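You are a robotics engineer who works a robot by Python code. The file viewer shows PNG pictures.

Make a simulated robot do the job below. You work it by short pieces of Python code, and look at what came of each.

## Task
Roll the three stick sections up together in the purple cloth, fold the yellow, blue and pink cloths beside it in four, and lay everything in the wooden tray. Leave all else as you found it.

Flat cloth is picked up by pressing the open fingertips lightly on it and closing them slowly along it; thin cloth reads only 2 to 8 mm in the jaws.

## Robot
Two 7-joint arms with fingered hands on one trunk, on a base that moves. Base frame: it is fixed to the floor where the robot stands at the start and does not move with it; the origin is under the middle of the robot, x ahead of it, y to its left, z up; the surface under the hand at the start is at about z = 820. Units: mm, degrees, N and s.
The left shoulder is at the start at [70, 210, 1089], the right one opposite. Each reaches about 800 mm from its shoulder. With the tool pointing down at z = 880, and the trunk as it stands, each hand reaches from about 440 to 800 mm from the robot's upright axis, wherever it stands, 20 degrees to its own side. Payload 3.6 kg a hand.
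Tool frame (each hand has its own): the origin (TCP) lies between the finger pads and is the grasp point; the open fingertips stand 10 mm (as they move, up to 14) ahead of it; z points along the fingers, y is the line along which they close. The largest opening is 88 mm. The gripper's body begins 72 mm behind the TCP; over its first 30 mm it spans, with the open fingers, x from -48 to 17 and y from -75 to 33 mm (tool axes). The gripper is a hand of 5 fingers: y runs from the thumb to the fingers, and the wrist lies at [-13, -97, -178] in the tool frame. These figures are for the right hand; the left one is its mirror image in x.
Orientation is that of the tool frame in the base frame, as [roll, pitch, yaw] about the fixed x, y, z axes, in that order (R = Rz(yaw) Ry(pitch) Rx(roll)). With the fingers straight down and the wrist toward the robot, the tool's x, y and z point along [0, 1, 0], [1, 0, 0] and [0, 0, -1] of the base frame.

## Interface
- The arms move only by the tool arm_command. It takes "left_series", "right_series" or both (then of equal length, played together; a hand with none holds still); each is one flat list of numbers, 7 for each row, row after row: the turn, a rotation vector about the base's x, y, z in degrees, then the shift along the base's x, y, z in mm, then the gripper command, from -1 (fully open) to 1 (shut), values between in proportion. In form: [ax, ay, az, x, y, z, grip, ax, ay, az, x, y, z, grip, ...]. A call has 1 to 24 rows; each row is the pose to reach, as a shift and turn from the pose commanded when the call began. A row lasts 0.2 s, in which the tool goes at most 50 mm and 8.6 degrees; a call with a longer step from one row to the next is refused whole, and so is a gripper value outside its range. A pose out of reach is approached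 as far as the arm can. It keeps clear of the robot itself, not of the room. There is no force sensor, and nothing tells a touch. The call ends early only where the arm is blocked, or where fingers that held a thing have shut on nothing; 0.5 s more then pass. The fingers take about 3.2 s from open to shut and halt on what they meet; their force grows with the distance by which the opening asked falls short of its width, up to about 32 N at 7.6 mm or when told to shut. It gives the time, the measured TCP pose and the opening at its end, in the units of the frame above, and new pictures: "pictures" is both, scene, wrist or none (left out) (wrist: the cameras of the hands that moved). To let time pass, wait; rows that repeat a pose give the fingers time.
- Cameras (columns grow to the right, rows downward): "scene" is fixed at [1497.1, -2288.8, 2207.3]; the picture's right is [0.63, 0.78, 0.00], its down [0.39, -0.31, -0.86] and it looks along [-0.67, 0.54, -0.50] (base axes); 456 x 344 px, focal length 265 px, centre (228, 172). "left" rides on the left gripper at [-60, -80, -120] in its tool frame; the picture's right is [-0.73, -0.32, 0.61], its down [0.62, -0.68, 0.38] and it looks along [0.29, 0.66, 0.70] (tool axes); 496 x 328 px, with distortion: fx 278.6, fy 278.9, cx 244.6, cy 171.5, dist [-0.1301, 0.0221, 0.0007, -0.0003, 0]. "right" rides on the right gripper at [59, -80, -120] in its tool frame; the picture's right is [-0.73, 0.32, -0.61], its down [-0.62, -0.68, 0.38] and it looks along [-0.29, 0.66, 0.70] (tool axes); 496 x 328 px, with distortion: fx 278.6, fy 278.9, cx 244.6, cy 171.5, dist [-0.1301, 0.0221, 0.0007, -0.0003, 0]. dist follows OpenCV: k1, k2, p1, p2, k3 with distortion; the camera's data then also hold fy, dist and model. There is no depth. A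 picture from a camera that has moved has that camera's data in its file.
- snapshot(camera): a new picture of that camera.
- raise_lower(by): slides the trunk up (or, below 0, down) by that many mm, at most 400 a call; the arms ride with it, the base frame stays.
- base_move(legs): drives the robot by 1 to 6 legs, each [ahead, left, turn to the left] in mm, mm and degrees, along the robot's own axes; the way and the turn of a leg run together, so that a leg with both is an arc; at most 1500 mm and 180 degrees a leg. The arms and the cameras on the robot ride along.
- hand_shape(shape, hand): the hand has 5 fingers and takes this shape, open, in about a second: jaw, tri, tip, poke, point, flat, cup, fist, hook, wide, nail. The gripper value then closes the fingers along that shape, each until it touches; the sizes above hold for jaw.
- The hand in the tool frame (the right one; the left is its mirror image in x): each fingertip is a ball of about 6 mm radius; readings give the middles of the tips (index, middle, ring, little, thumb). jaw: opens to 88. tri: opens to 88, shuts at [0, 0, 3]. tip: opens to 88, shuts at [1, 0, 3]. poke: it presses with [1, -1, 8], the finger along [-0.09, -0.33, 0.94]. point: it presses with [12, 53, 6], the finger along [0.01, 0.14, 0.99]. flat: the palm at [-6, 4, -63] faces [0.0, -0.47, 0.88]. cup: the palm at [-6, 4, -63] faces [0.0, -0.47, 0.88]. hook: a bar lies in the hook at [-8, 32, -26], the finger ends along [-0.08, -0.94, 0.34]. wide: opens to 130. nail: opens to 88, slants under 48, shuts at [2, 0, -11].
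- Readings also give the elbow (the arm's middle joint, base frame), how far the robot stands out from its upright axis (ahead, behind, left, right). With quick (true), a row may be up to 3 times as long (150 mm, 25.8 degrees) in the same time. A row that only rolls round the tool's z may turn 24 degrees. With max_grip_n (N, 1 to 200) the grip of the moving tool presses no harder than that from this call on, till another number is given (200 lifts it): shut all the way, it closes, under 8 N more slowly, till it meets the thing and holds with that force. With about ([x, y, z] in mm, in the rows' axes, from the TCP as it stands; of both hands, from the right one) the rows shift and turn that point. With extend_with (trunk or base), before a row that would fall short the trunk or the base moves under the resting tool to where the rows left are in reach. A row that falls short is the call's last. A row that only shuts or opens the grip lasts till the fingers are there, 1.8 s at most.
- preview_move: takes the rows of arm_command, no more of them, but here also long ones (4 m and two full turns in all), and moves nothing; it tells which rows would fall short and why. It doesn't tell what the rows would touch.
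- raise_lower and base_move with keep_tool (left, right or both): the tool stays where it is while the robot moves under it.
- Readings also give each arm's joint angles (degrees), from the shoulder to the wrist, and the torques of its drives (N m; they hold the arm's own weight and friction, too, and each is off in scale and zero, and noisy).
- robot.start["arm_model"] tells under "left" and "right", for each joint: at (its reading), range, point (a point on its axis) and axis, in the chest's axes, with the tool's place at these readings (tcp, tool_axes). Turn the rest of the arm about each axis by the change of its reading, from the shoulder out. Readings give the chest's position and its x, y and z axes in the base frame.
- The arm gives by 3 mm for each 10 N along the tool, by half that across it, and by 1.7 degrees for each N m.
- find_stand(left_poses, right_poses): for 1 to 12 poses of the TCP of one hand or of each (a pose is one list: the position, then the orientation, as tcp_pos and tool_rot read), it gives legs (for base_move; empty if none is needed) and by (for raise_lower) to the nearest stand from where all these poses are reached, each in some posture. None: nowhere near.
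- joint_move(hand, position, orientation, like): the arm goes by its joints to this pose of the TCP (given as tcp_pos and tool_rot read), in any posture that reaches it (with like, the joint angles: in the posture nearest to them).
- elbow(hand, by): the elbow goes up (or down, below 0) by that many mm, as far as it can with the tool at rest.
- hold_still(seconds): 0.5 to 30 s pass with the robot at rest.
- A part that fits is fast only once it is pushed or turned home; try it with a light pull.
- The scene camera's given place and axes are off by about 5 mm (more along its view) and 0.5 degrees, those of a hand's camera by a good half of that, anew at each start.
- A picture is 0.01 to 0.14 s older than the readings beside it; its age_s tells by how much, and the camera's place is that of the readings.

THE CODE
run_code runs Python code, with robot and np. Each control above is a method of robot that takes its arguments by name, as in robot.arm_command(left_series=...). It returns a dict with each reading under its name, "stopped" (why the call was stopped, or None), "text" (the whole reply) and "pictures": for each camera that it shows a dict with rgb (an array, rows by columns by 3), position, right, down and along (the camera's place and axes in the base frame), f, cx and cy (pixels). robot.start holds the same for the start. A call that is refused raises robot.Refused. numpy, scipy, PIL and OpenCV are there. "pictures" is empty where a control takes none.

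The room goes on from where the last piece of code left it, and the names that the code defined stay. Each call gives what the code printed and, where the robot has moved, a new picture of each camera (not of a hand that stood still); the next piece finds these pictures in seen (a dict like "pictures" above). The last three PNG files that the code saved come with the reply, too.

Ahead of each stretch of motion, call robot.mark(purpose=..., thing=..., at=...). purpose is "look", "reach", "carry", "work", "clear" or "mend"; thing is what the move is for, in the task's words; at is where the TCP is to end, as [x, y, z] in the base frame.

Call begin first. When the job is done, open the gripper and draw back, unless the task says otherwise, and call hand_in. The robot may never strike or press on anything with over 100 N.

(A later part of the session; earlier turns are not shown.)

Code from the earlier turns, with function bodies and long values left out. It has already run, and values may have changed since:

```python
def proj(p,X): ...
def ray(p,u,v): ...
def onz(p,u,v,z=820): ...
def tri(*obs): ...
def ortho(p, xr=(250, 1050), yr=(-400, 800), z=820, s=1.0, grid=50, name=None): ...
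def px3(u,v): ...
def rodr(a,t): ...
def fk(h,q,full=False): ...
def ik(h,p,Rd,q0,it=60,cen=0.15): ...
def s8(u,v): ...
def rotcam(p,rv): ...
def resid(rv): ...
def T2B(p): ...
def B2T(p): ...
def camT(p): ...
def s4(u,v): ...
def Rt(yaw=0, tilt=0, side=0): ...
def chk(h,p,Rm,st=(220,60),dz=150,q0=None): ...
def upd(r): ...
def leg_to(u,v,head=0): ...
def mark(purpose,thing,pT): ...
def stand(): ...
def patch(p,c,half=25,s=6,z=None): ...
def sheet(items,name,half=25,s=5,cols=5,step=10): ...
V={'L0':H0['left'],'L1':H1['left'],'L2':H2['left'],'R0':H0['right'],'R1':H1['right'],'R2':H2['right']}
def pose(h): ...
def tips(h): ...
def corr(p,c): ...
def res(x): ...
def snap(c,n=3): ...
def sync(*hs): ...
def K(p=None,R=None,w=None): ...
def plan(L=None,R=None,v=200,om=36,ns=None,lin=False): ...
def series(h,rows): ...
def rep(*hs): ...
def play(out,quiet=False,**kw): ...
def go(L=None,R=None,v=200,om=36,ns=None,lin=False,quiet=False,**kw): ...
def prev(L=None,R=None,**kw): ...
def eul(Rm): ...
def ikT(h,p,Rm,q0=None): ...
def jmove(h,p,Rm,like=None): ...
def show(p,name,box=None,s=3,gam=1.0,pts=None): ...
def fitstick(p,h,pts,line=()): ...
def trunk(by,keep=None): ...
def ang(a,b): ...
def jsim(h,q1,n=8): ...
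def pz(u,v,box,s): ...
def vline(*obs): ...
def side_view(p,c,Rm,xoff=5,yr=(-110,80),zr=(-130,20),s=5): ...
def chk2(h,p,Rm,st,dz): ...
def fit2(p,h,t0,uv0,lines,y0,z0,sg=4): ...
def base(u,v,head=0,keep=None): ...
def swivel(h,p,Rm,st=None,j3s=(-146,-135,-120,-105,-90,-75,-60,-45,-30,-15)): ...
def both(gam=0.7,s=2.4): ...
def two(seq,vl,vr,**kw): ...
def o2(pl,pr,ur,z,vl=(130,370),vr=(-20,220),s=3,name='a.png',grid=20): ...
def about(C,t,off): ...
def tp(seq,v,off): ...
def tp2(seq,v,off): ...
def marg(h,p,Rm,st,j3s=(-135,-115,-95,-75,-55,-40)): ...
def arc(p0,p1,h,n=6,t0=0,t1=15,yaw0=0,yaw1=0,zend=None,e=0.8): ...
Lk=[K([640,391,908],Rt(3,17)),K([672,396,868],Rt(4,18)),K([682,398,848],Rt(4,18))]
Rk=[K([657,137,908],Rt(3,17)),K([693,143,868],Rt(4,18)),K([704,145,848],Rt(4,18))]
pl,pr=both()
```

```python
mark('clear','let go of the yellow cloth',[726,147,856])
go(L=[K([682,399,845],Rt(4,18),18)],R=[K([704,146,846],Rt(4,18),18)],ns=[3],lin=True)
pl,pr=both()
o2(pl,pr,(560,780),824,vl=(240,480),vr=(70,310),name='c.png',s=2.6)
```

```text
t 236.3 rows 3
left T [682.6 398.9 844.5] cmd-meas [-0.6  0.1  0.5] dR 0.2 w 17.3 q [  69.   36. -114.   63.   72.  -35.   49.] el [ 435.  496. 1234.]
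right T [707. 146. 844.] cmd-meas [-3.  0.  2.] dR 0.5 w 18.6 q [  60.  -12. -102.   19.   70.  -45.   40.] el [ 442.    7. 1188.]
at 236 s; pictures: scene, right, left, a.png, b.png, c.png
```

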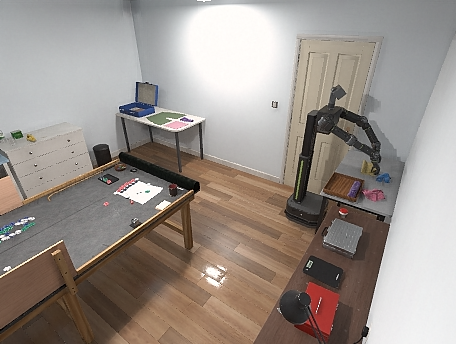

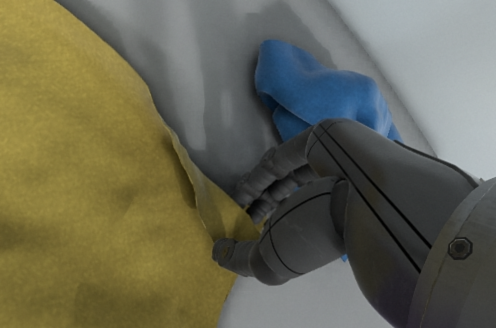

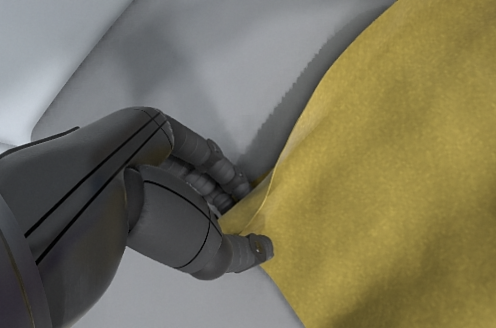

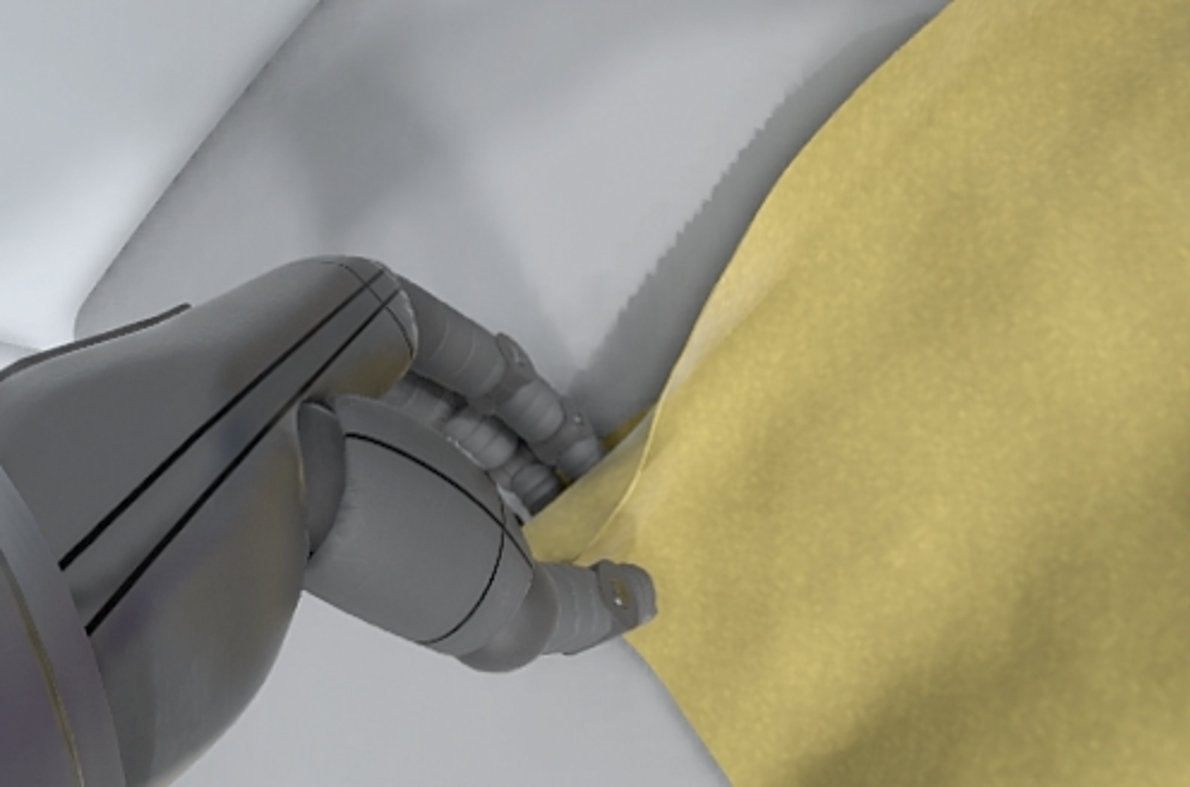

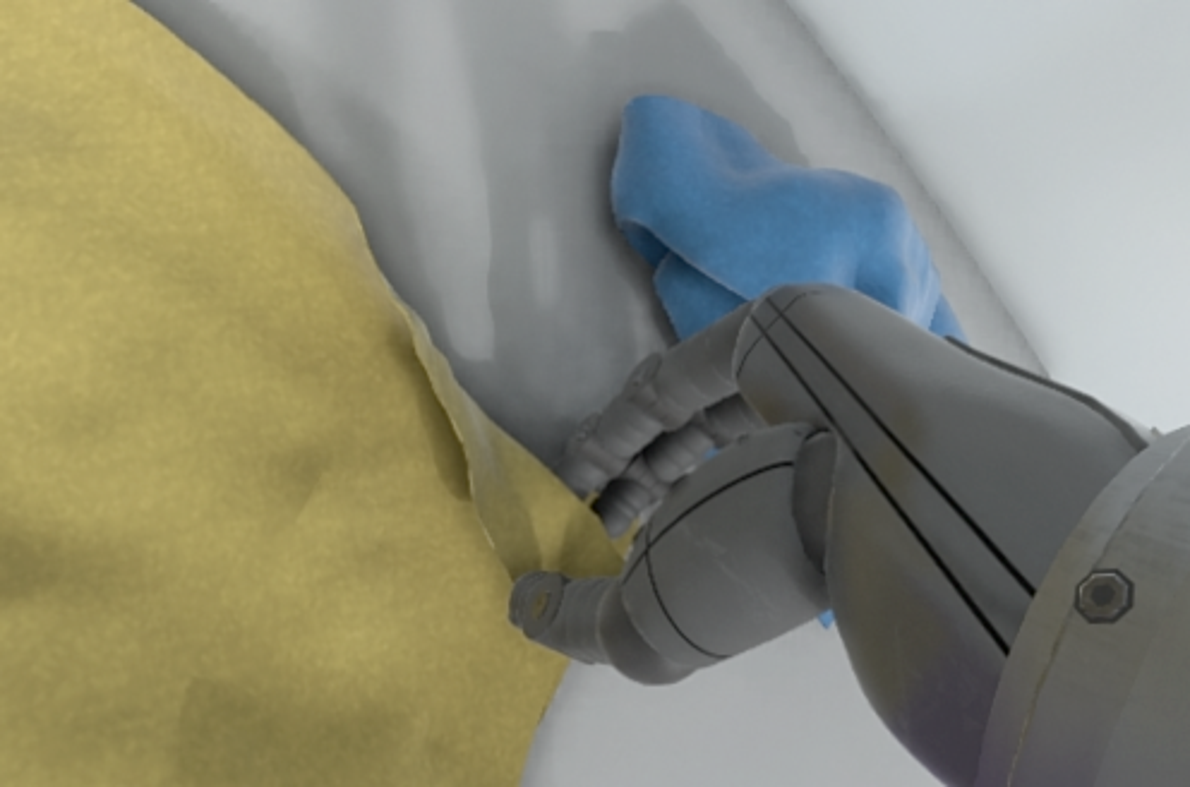

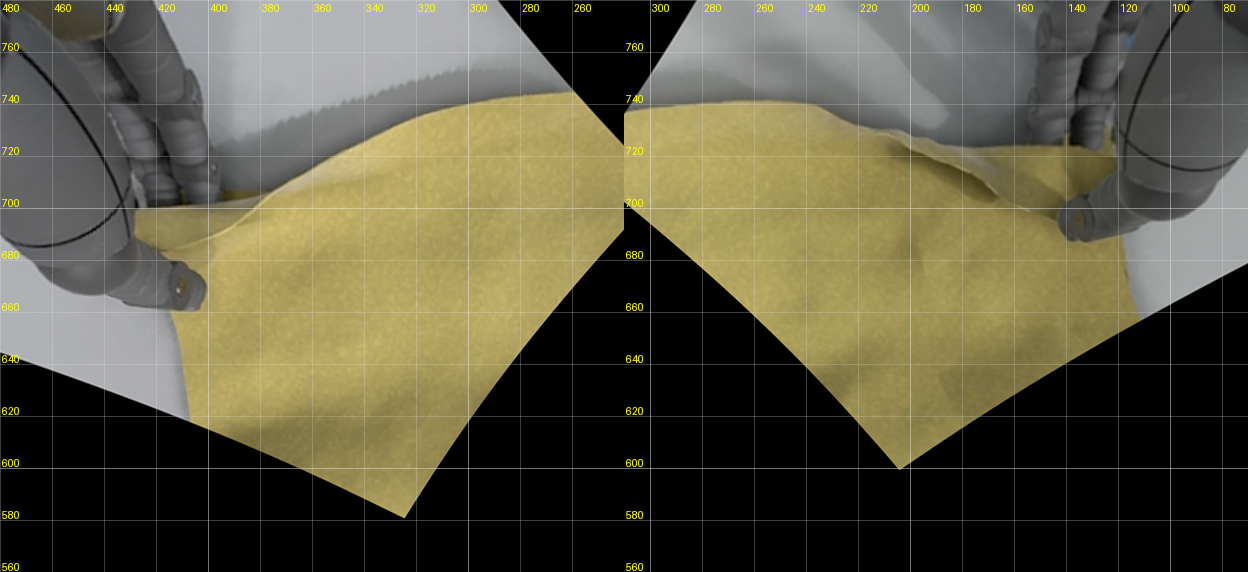

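```python
mark('clear','let go of the yellow cloth',[660,140,930])
Lk=[K([688,399,862],Rt(4,16),22),K([675,399,900],Rt(4,10),26),K([650,400,935],Rt(4,4),28)]
Rk=[K([709,146,863],Rt(4,16),22),K([695,143,900],Rt(4,10),26),K([668,135,935],Rt(4,4),28)]
prev(L=Lk,R=Rk,v=130)
go(L=Lk,R=Rk,v=130)
pl,pr=both()
o2(pl,pr,(520,780),826,vl=(220,460),vr=(80,320),name='c.png',s=2.6)
```

```text
5 rows: every row is in reach
t 237.9 rows 5
left T [650.2 399.7 934.6] cmd-meas [-0.2  0.3  0.4] dR 0.4 w 27.8 q [  77.   55. -114.   98.   36.  -44.   80.] el [ 386.  573. 1283.]
right T [668.8 134.7 934. ] cmd-meas [-0.8  0.3  1. ] dR 0.7 w 27.8 q [  67.   15. -100.   82.   34.  -62.   81.] el [ 466. -136. 1217.]
at 238 s; pictures: scene, right, left, a.png, b.png, c.png
```

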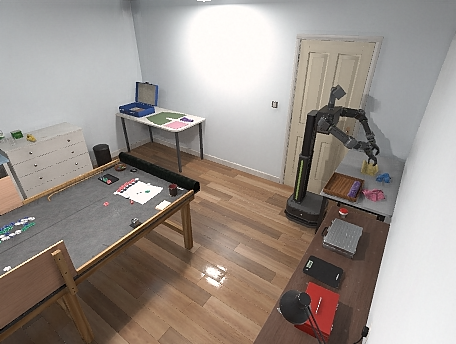

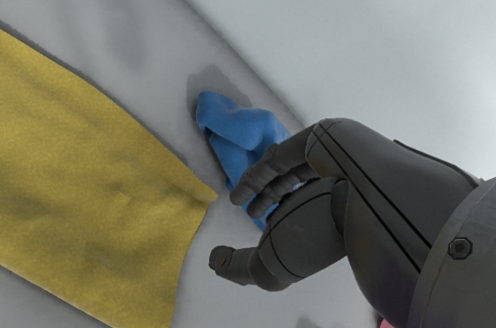

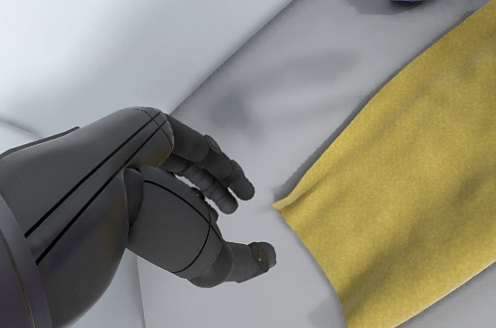

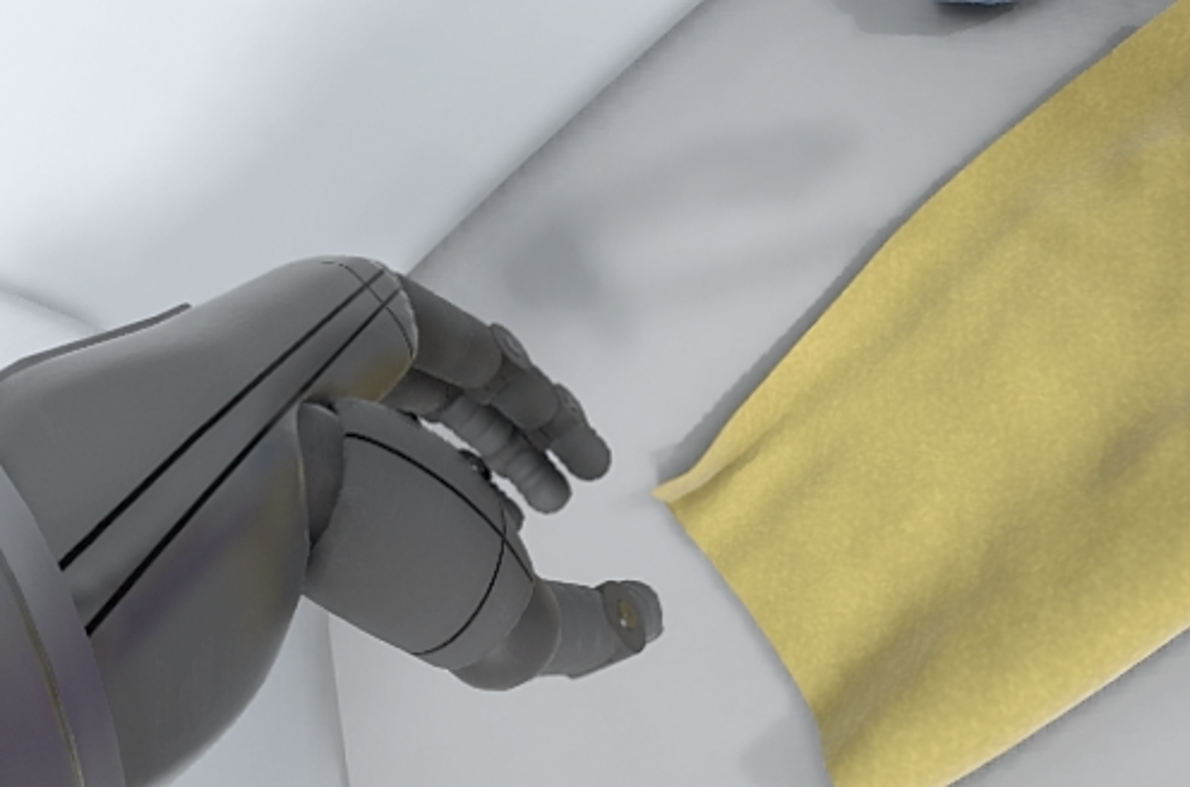

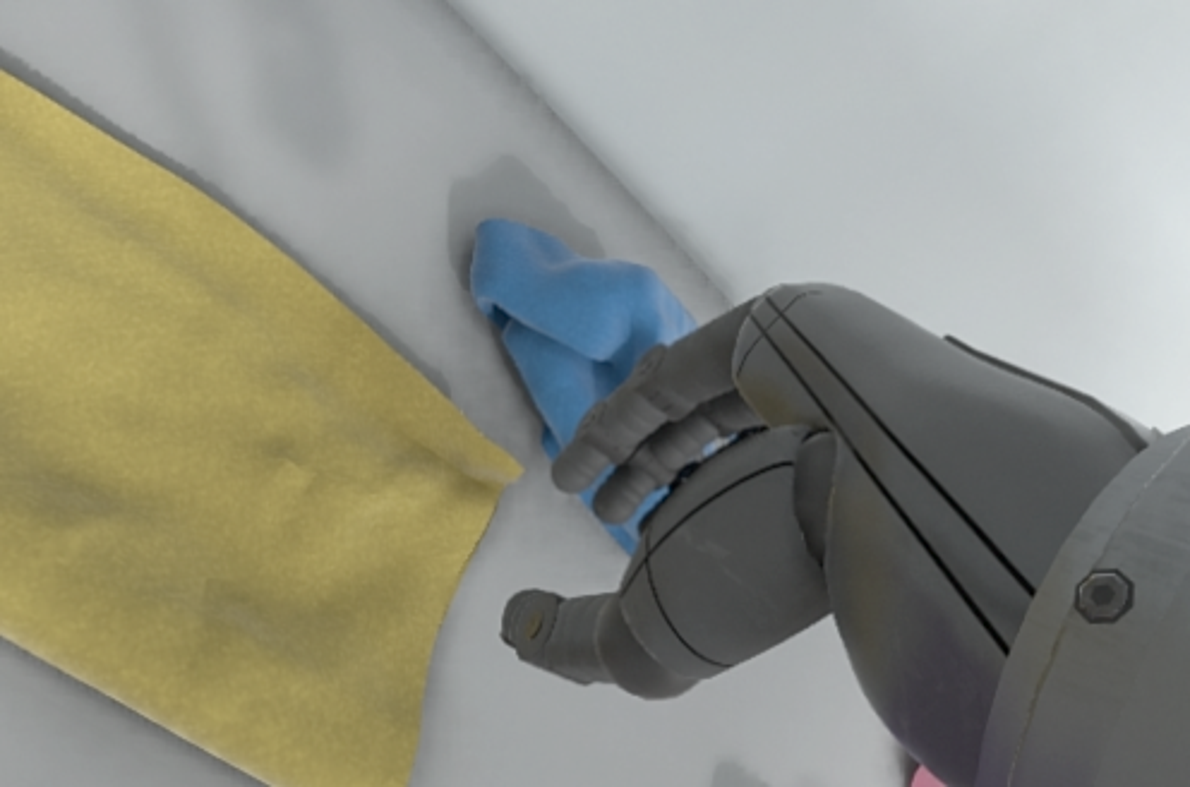

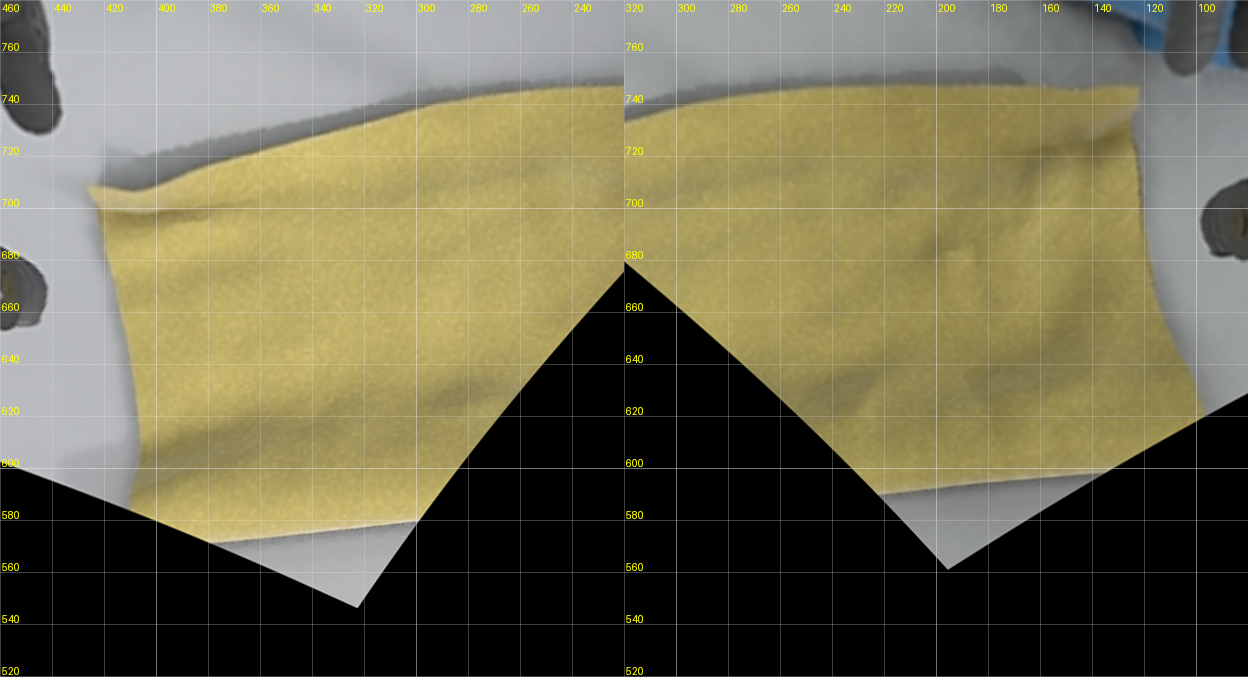

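```python
V['L30'],V['R30']=pl,pr
print(stand(),tips('right'))
st=stand()
for p,R_ in [([655,263,828],Rt(97,-5)),([655,263,1000],Rt(97,-5)),([600,50,1040],Rt(95,-5)),([493,-200,1040],Rt(90,0)),([493,-400,1030],Rt(90,0)),([493,-370,950],Rt(90,5)),([493,-270,850],Rt(90,20)),([493,-270,850],Rt(90,35)),([493,-250,850],Rt(90,-25)),([493,-410,850],Rt(90,-20))]:
    print(p,[marg('right',p,R_,[u,v,0,z]) for u,v,z in [(116,127,1339),(116,0,1339),(116,-100,1339)]])
```

```text
[ 116.6  127.6   -0.3 1338.7] [[688.1 141.5 930. ]
 [689.1 127.6 929.6]
 [690.6 112.3 932.8]
 [693.8  99.8 942.2]
 [648.4 133.3 933.1]]
[655, 263, 828] ['x/x/x/x/x/x', 'x/x/x/x/x/x', 'x/x/x/x/x/x']
[655, 263, 1000] ['-11/18/20/19/13/7', 'x/x/x/x/x/x', 'x/x/x/x/x/x']
[600, 50, 1040] ['4/31/31/21/9/-2', '-7/32/36/22/8/-3', '-12/25/28/23/9/-1']
[493, -200, 1040] ['12/23/21/19/17/14', '12/25/25/25/19/12', '12/23/23/23/13/3']
[493, -400, 1030] ['2/0/-2/-4/-7/-9', '12/16/14/13/11/10', '12/28/25/22/19/16']
[493, -370, 950] ['12/16/13/10/7/3', '12/31/27/24/20/16', '12/32/35/29/23/17']
[493, -270, 850] ['12/32/36/31/24/18', '12/32/36/28/19/12', '12/32/32/22/12/4']
[493, -270, 850] ['12/32/30/24/17/11', '12/31/22/14/6/-1', '12/26/15/6/-3/-10']
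[493, -250, 850] ['x/x/-4/-6/-8/-11', 'x/x/2/16/16/11', 'x/-14/6/24/28/21']
[493, -410, 850] ['x/x/x/x/x/x', 'x/x/-5/-6/-9/-12', 'x/-9/5/17/12/7']
at 238 s; pictures: none, as the robot has not moved
```

```python
P=[([655,263,828],Rt(97,-5)),([655,263,1020],Rt(97,-5)),([560,-50,1040],Rt(93,0)),([493,-400,1030],Rt(90,0)),([493,-270,850],Rt(90,25))]
for st in [(116,127,0,1280),(170,100,0,1339),(170,60,0,1300),(200,60,0,1339),(200,100,0,1300),(200,30,0,1310)]:
    print(st,[marg('right',p,R_,st) for p,R_ in P])
```

```text
(116, 127, 0, 1280) ['x/x/x/x/x/x', '-14/17/24/18/7/0', '12/30/23/15/6/-3', '-6/-7/-9/-10/-12/-14', '12/32/29/24/19/13']
(170, 100, 0, 1339) ['x/x/x/x/x/x', '-12/21/24/23/11/2', '12/27/27/24/14/5', '3/4/5/6/6/7', '12/32/39/34/28/22']
(170, 60, 0, 1300) ['x/x/x/x/x/x', '-14/15/18/17/10/2', '12/24/24/21/10/-1', '-2/2/4/7/9/13', '12/32/33/28/22/17']
(200, 60, 0, 1339) ['x/x/x/x/x/x', 'x/16/20/19/11/2', '12/20/20/20/14/3', '2/8/12/15/18/14', '12/32/35/34/28/23']
(200, 100, 0, 1300) ['-6/15/17/16/13/8', 'x/25/29/21/6/-5', '12/18/18/18/14/6', '-57/-4/0/4/8/6', '12/32/32/32/30/27']
(200, 30, 0, 1310) ['x/x/x/x/x/x', '-14/11/14/13/8/1', '12/18/18/18/10/-2', '-3/6/11/15/20/10', '12/28/28/28/23/17']
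at 238 s; pictures: none, as the robot has not moved
```

```python
P=[([655,263,828],Rt(97,-6)),([655,263,960],Rt(97,-6)),([560,0,1030],Rt(93,0)),([493,-260,1025],Rt(90,0)),([493,-230,930],Rt(90,10)),([493,-130,850],Rt(90,20))]
for st in [(190,127,0,1280),(200,127,0,1300),(180,127,0,1270),(170,127,6,1280),(180,110,6,1290)]:
    print(st,[marg('right',p,R_,st) for p,R_ in P])
for p,R_ in [([720,430,930],Rt(0,0)),([740,440,900],Rt(4,4)),([720,430,930],Rt(-20,-10))]:
    print(p,[(round(q[2]),round(m),el.round()) for q,m,el in swivel('left',p,R_,np.array([190,127,0,1280.]),(-115,-95,-75,-55))])
```

```text
(190, 127, 0, 1280) ['-10/21/24/23/19/14', '-13/29/32/24/10/-1', '12/19/19/19/12/2', '-1/7/11/15/20/20', '12/27/27/27/27/27', '12/23/23/23/20/14']
(200, 127, 0, 1300) ['-9/21/23/22/18/13', '-12/29/32/25/11/0', '12/18/18/18/13/4', '2/10/15/19/24/16', '12/27/27/27/27/27', '12/25/25/25/23/16']
(180, 127, 0, 1270) ['-10/21/23/22/18/13', '-14/28/31/23/9/-1', '12/21/21/20/10/0', '-1/5/9/13/17/22', '12/27/27/27/27/27', '12/23/23/23/19/12']
(170, 127, 6, 1280) ['-13/25/31/30/23/16', '-10/32/39/26/12/2', '12/19/19/19/16/9', '-16/3/12/18/17/x', '12/28/28/28/28/28', '12/23/23/23/23/22']
(180, 110, 6, 1290) ['-12/25/28/27/23/18', '-10/32/37/27/13/3', '12/17/17/17/17/8', '-13/7/16/23/16/x', '12/25/25/25/25/25', '12/22/22/22/22/21']
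[720, 430, 930] [(-115, 32, array([ 420.,  596., 1252.])), (-95, 36, array([ 404.,  600., 1221.])), (-75, 32, array([ 390.,  599., 1190.])), (-55, 26, array([ 376.,  591., 1155.]))]
[740, 440, 900] [(-115, 32, array([ 445.,  577., 1240.])), (-95, 37, array([ 427.,  582., 1207.])), (-75, 31, array([ 411.,  581., 1174.])), (-55, 25, array([ 396.,  571., 1138.]))]
[720, 430, 930] [(-115, 32, array([ 394.,  610., 1247.])), (-95, 43, array([ 379.,  613., 1222.])), (-75, 43, array([ 365.,  612., 1197.])), (-55, 43, array([ 352.,  607., 1169.]))]
at 238 s; pictures: none, as the robot has not moved
```

```python
mark('reach','yellow cloth, middle of the strip',[655,263,900])
base(195,120,0)
Lk=[K([765,435,990],Rt(-5,-8),28)]
Rk=[K([715,160,950],Rt(45,0),32),K([657,255,950],Rt(97,-3),36)]
prev(L=[K([748,415,965],Rt(0,-2),28)]+Lk,R=Rk)
```

```text
stand [ 198.8  122.    -0.2 1338.7]
left T [725.3 394.5 934.9] cmd-meas [0. 0. 0.] dR 0.0 w 27.8 q [  77.   55. -114.   98.   36.  -44.   80.] el [ 460.  566. 1283.]
right T [745.2 129.2 934.1] cmd-meas [0. 0. 0.] dR 0.0 w 27.8 q [  67.   15. -100.   82.   34.  -62.   81.] el [ 544. -142. 1217.]
14 rows: every row is in reach
at 240 s; pictures: scene, right, left
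```

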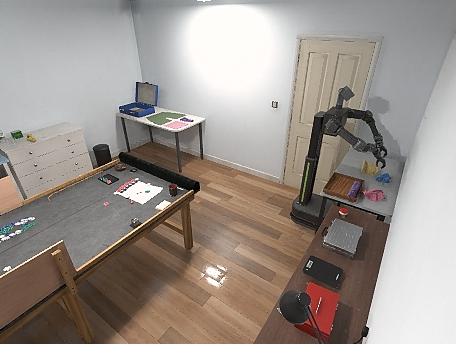

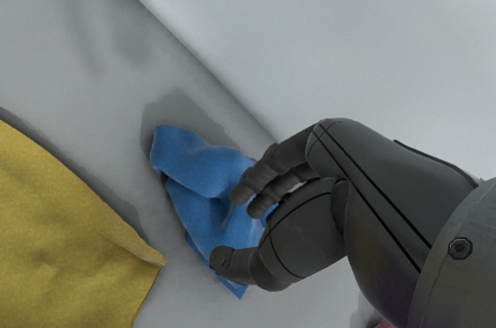

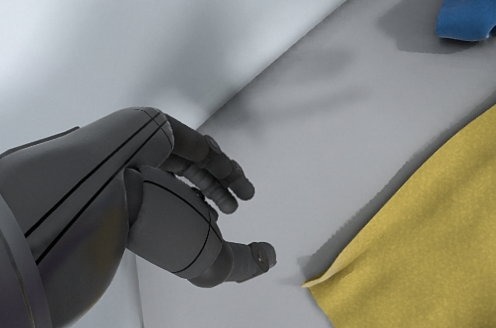

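```python
V['L31'],V['R31']=snap('left'),snap('right')
go(L=[K([748,415,965],Rt(0,-2),28)]+Lk,R=Rk)
trunk(-48)
pl,pr=both();V['L32'],V['R32']=pl,pr
ortho(pr,(520,800),(100,460),826,s=2.6,grid=20,name='c.png');
```

```text
t 243.3 rows 14
left T [765.7 435.2 989.6] cmd-meas [-0.7 -0.2  0.4] dR 0.1 w 27.8 q [  80.   63. -112.   98.   30.  -31.   71.] el [ 429.  592. 1301.]
right T [657.4 254.9 950.2] cmd-meas [-0.4  0.1 -0.2] dR 0.2 w 35.1 q [  71.    6. -103.   70.  107.  -37.  -48.] el [ 555.  -94. 1231.]
stand [ 198.8  122.    -0.2 1290.2]
left T [765.3 434.5 942.4] cmd-meas [0. 0. 0.] dR 0.0 w 27.8 q [  81.   63. -113.   98.   30.  -31.   72.] el [ 430.  591. 1255.]
right T [656.9 254.5 902.2] cmd-meas [0. 0. 0.] dR 0.0 w 35.1 q [  72.    6. -104.   70.  108.  -36.  -48.] el [ 556.  -93. 1186.]
at 245 s; pictures: scene, right, left, a.png, b.png, c.png
```

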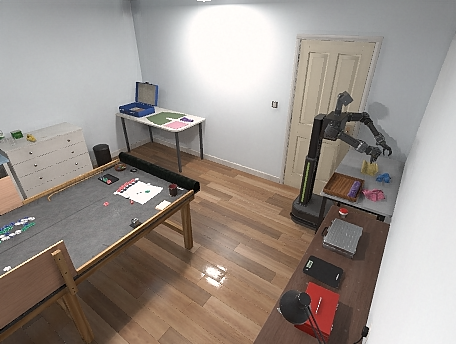

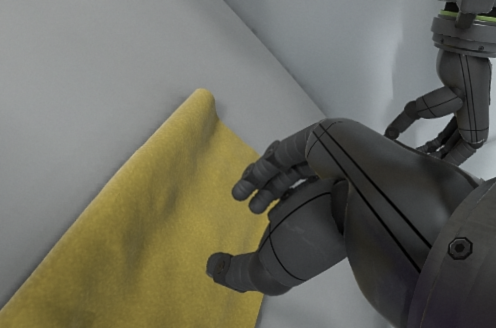

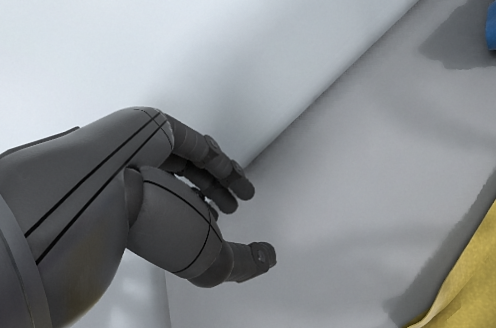

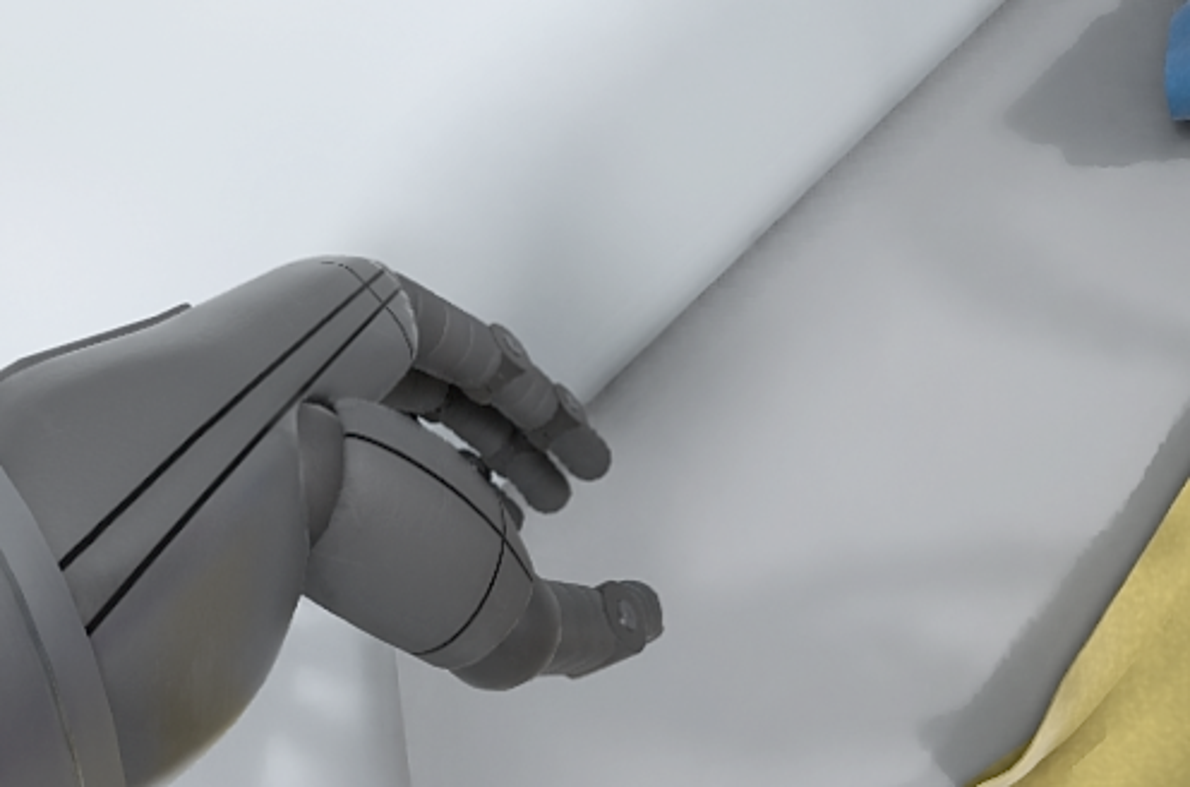

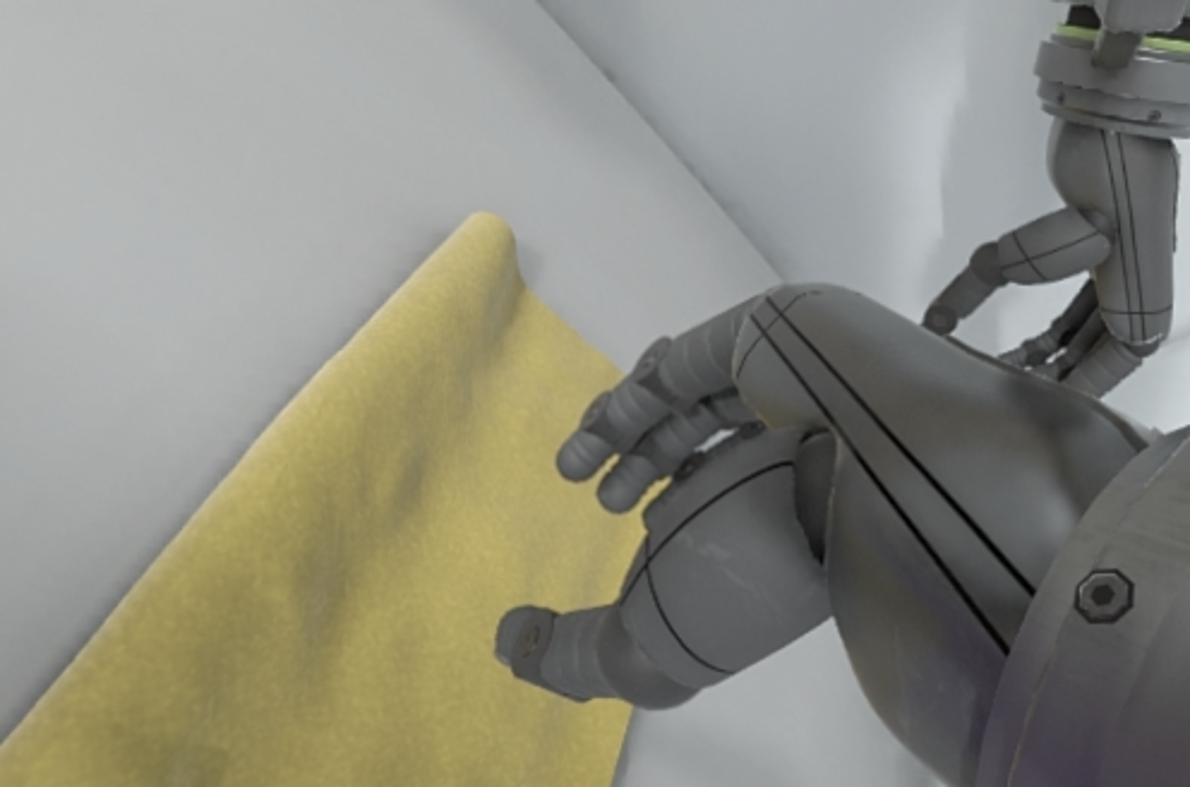

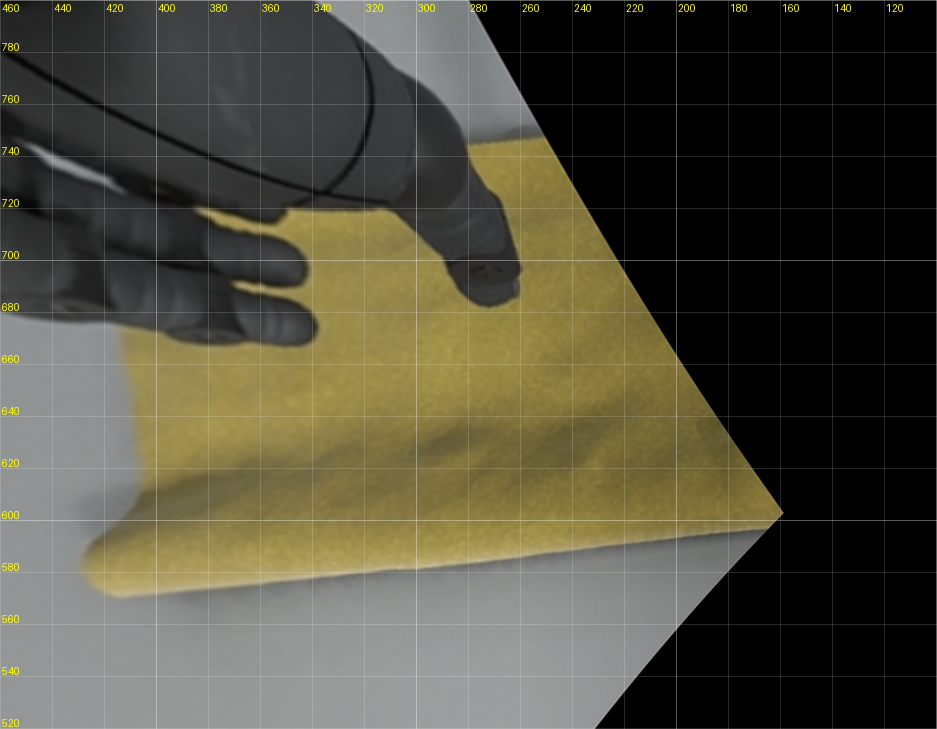

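```python
mark('reach','yellow cloth, middle of the strip',[660,263,829])
go(R=[K([659,261,860],Rt(97,-2),36),K([660,263,828.5],Rt(97,-2),36)],v=110)
print(tips('right'))
pr=snap('right');show(pr,'a.png',gam=0.7,s=2.4)
```

```text
t 245.8 rows 4
right T [660.  263.2 830.8] cmd-meas [-0.  -0.2 -2.3] dR 0.4 w 35.4 q [  61.   -2. -101.   52.  108.  -38.  -60.] el [ 530.  -51. 1137.]
[[651.5 285.5 828. ]
 [666.2 288.6 828.8]
 [679.5 289.5 831.4]
 [692.9 293.9 842.6]
 [663.4 239.1 827.5]]
at 246 s; pictures: scene, right, a.png
```

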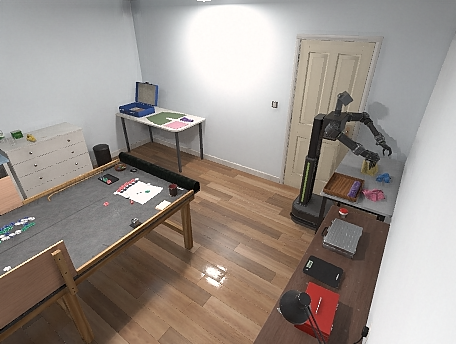

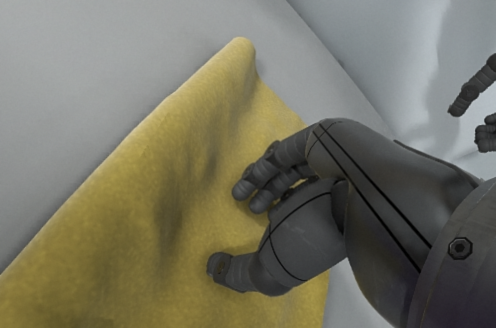

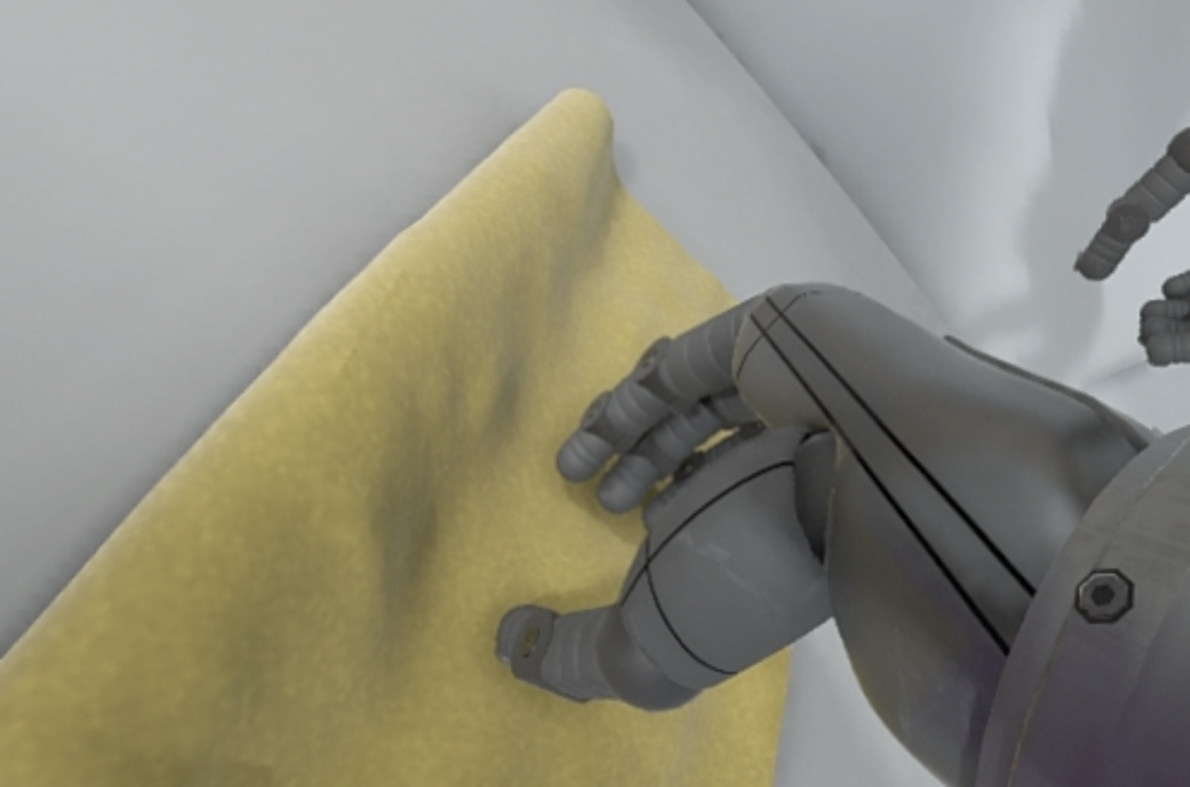

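```python
mark('work','pinch the yellow cloth for its second fold',[660,263,829])
go(R=[K([660,263,828.3],Rt(97,-7),0)],ns=[10],lin=True,max_grip_n=14)
print(tips('right'))
pr=snap('right');show(pr,'a.png',gam=0.7,s=2.4)
```

```text
t 248.4 rows 10
right T [661.  263.3 829.2] cmd-meas [-1.  -0.3 -0.9] dR 0.1 w 8.1 q [ 58.   0. -96.  52. 111. -38. -68.] el [ 523.  -62. 1123.]
[[655.1 271.3 827.8]
 [668.6 273.6 828.3]
 [683.8 270.9 830.4]
 [696.5 272.6 839.6]
 [658.9 261.1 829.6]]
at 248 s; pictures: scene, right, a.png
```

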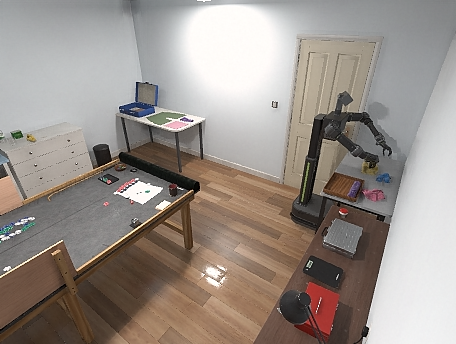

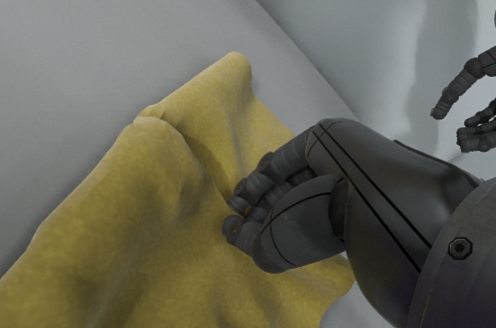

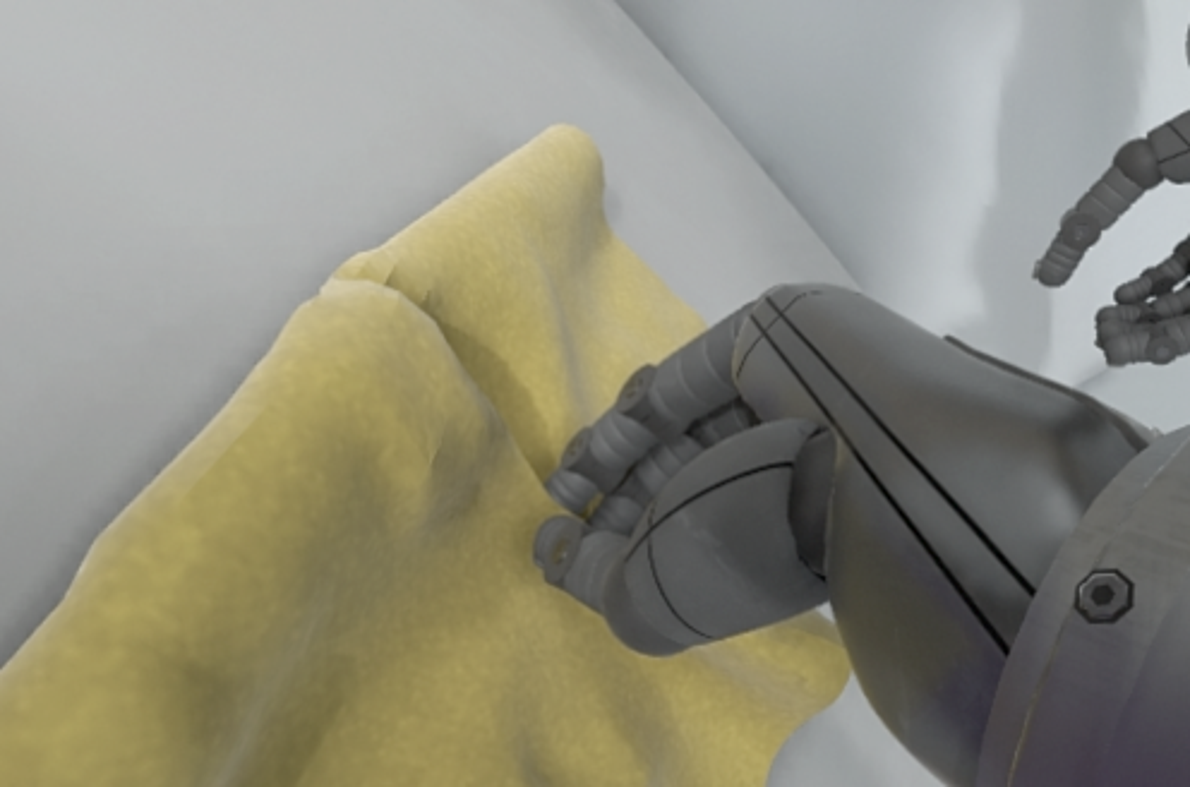

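```python
pr=snap('right',5);show(pr,'a.png',box=(190,160,310,280),gam=0.55,s=8);rep('right')
pl=snap('left');show(pl,'b.png',gam=0.7,s=2)
```

```text
right T [661.  263.3 829.2] cmd-meas [-1.  -0.3 -0.9] dR 0.1 w 8.1 q [ 58.   0. -96.  52. 111. -38. -68.] el [ 523.  -62. 1123.]
at 248 s; pictures: a.png, b.png
```

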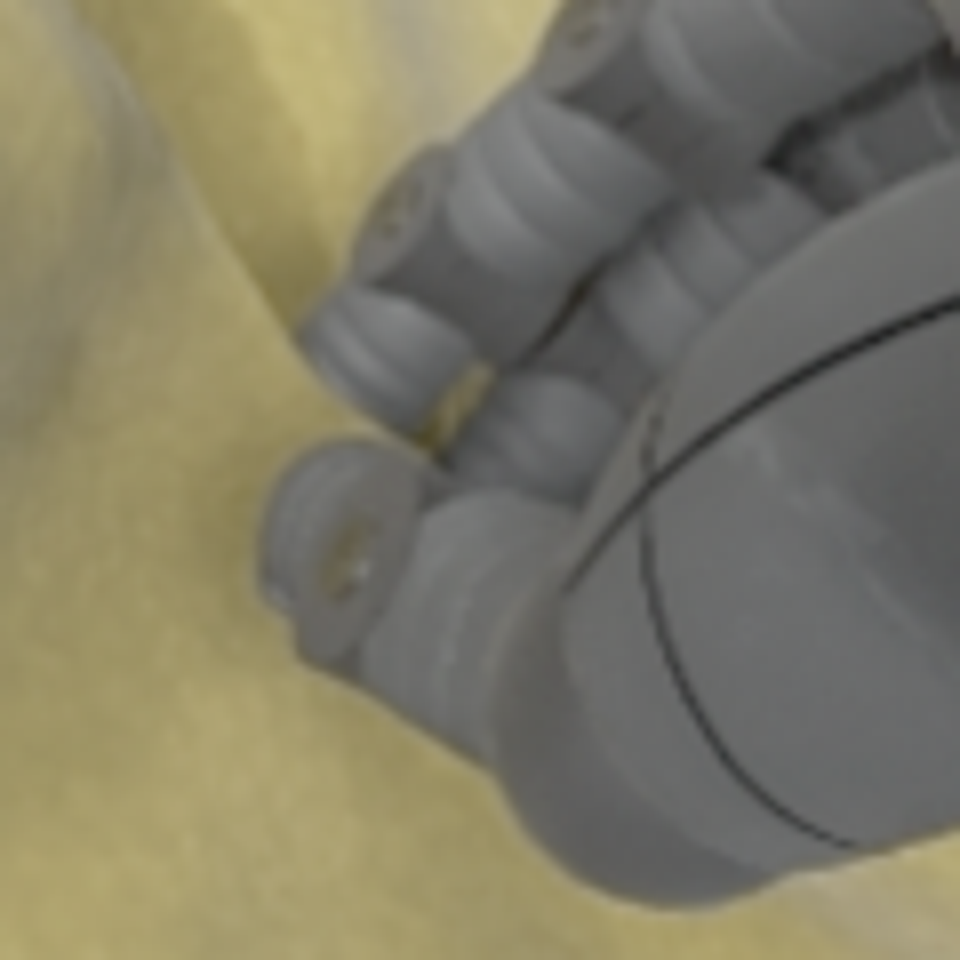

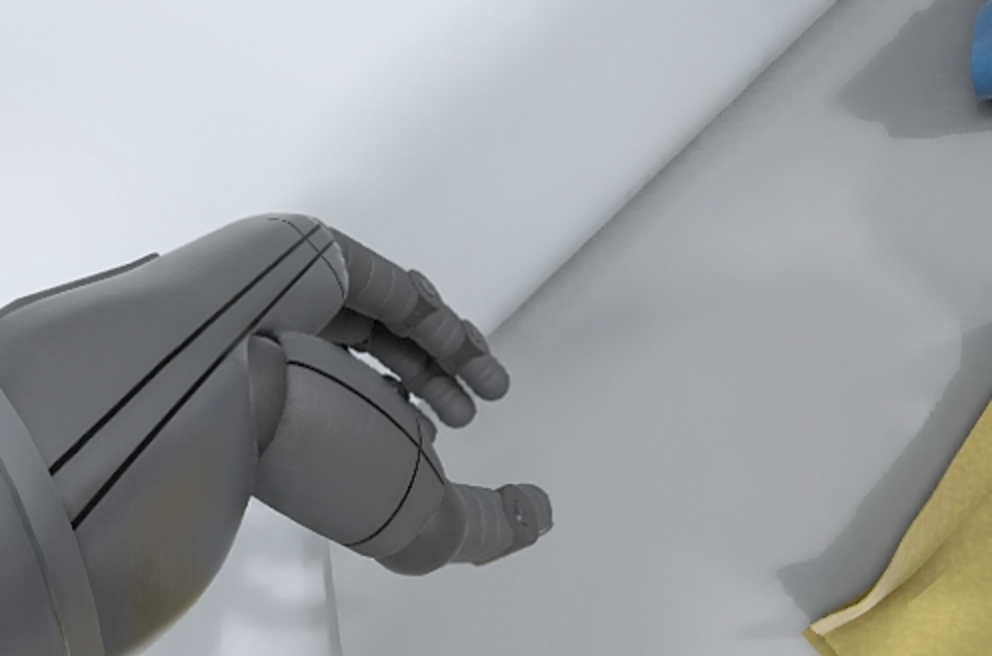

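```python
mark('work','fold the yellow cloth a second time by lifting its middle',[660,265,900])
go(R=[K([660,265,895],Rt(97,-5))],v=90)
pl,pr=both();print(tips('right'))
ps=snap('scene',5);show(ps,'c.png',box=(320,120,420,220),s=8,gam=0.8)
```

```text
t 249.9 rows 4
right T [660.2 265.3 895.4] cmd-meas [-0.2 -0.3 -0.4] dR 0.2 w 7.8 q [ 67.   4. -99.  66. 106. -39. -51.] el [ 548.  -85. 1166.]
[[652.6 273.6 893.6]
 [669.1 275.1 894.5]
 [682.1 272.6 896.1]
 [694.6 275.1 905.6]
 [658.2 263.1 895.8]]
at 250 s; pictures: scene, right, a.png, b.png, c.png
```

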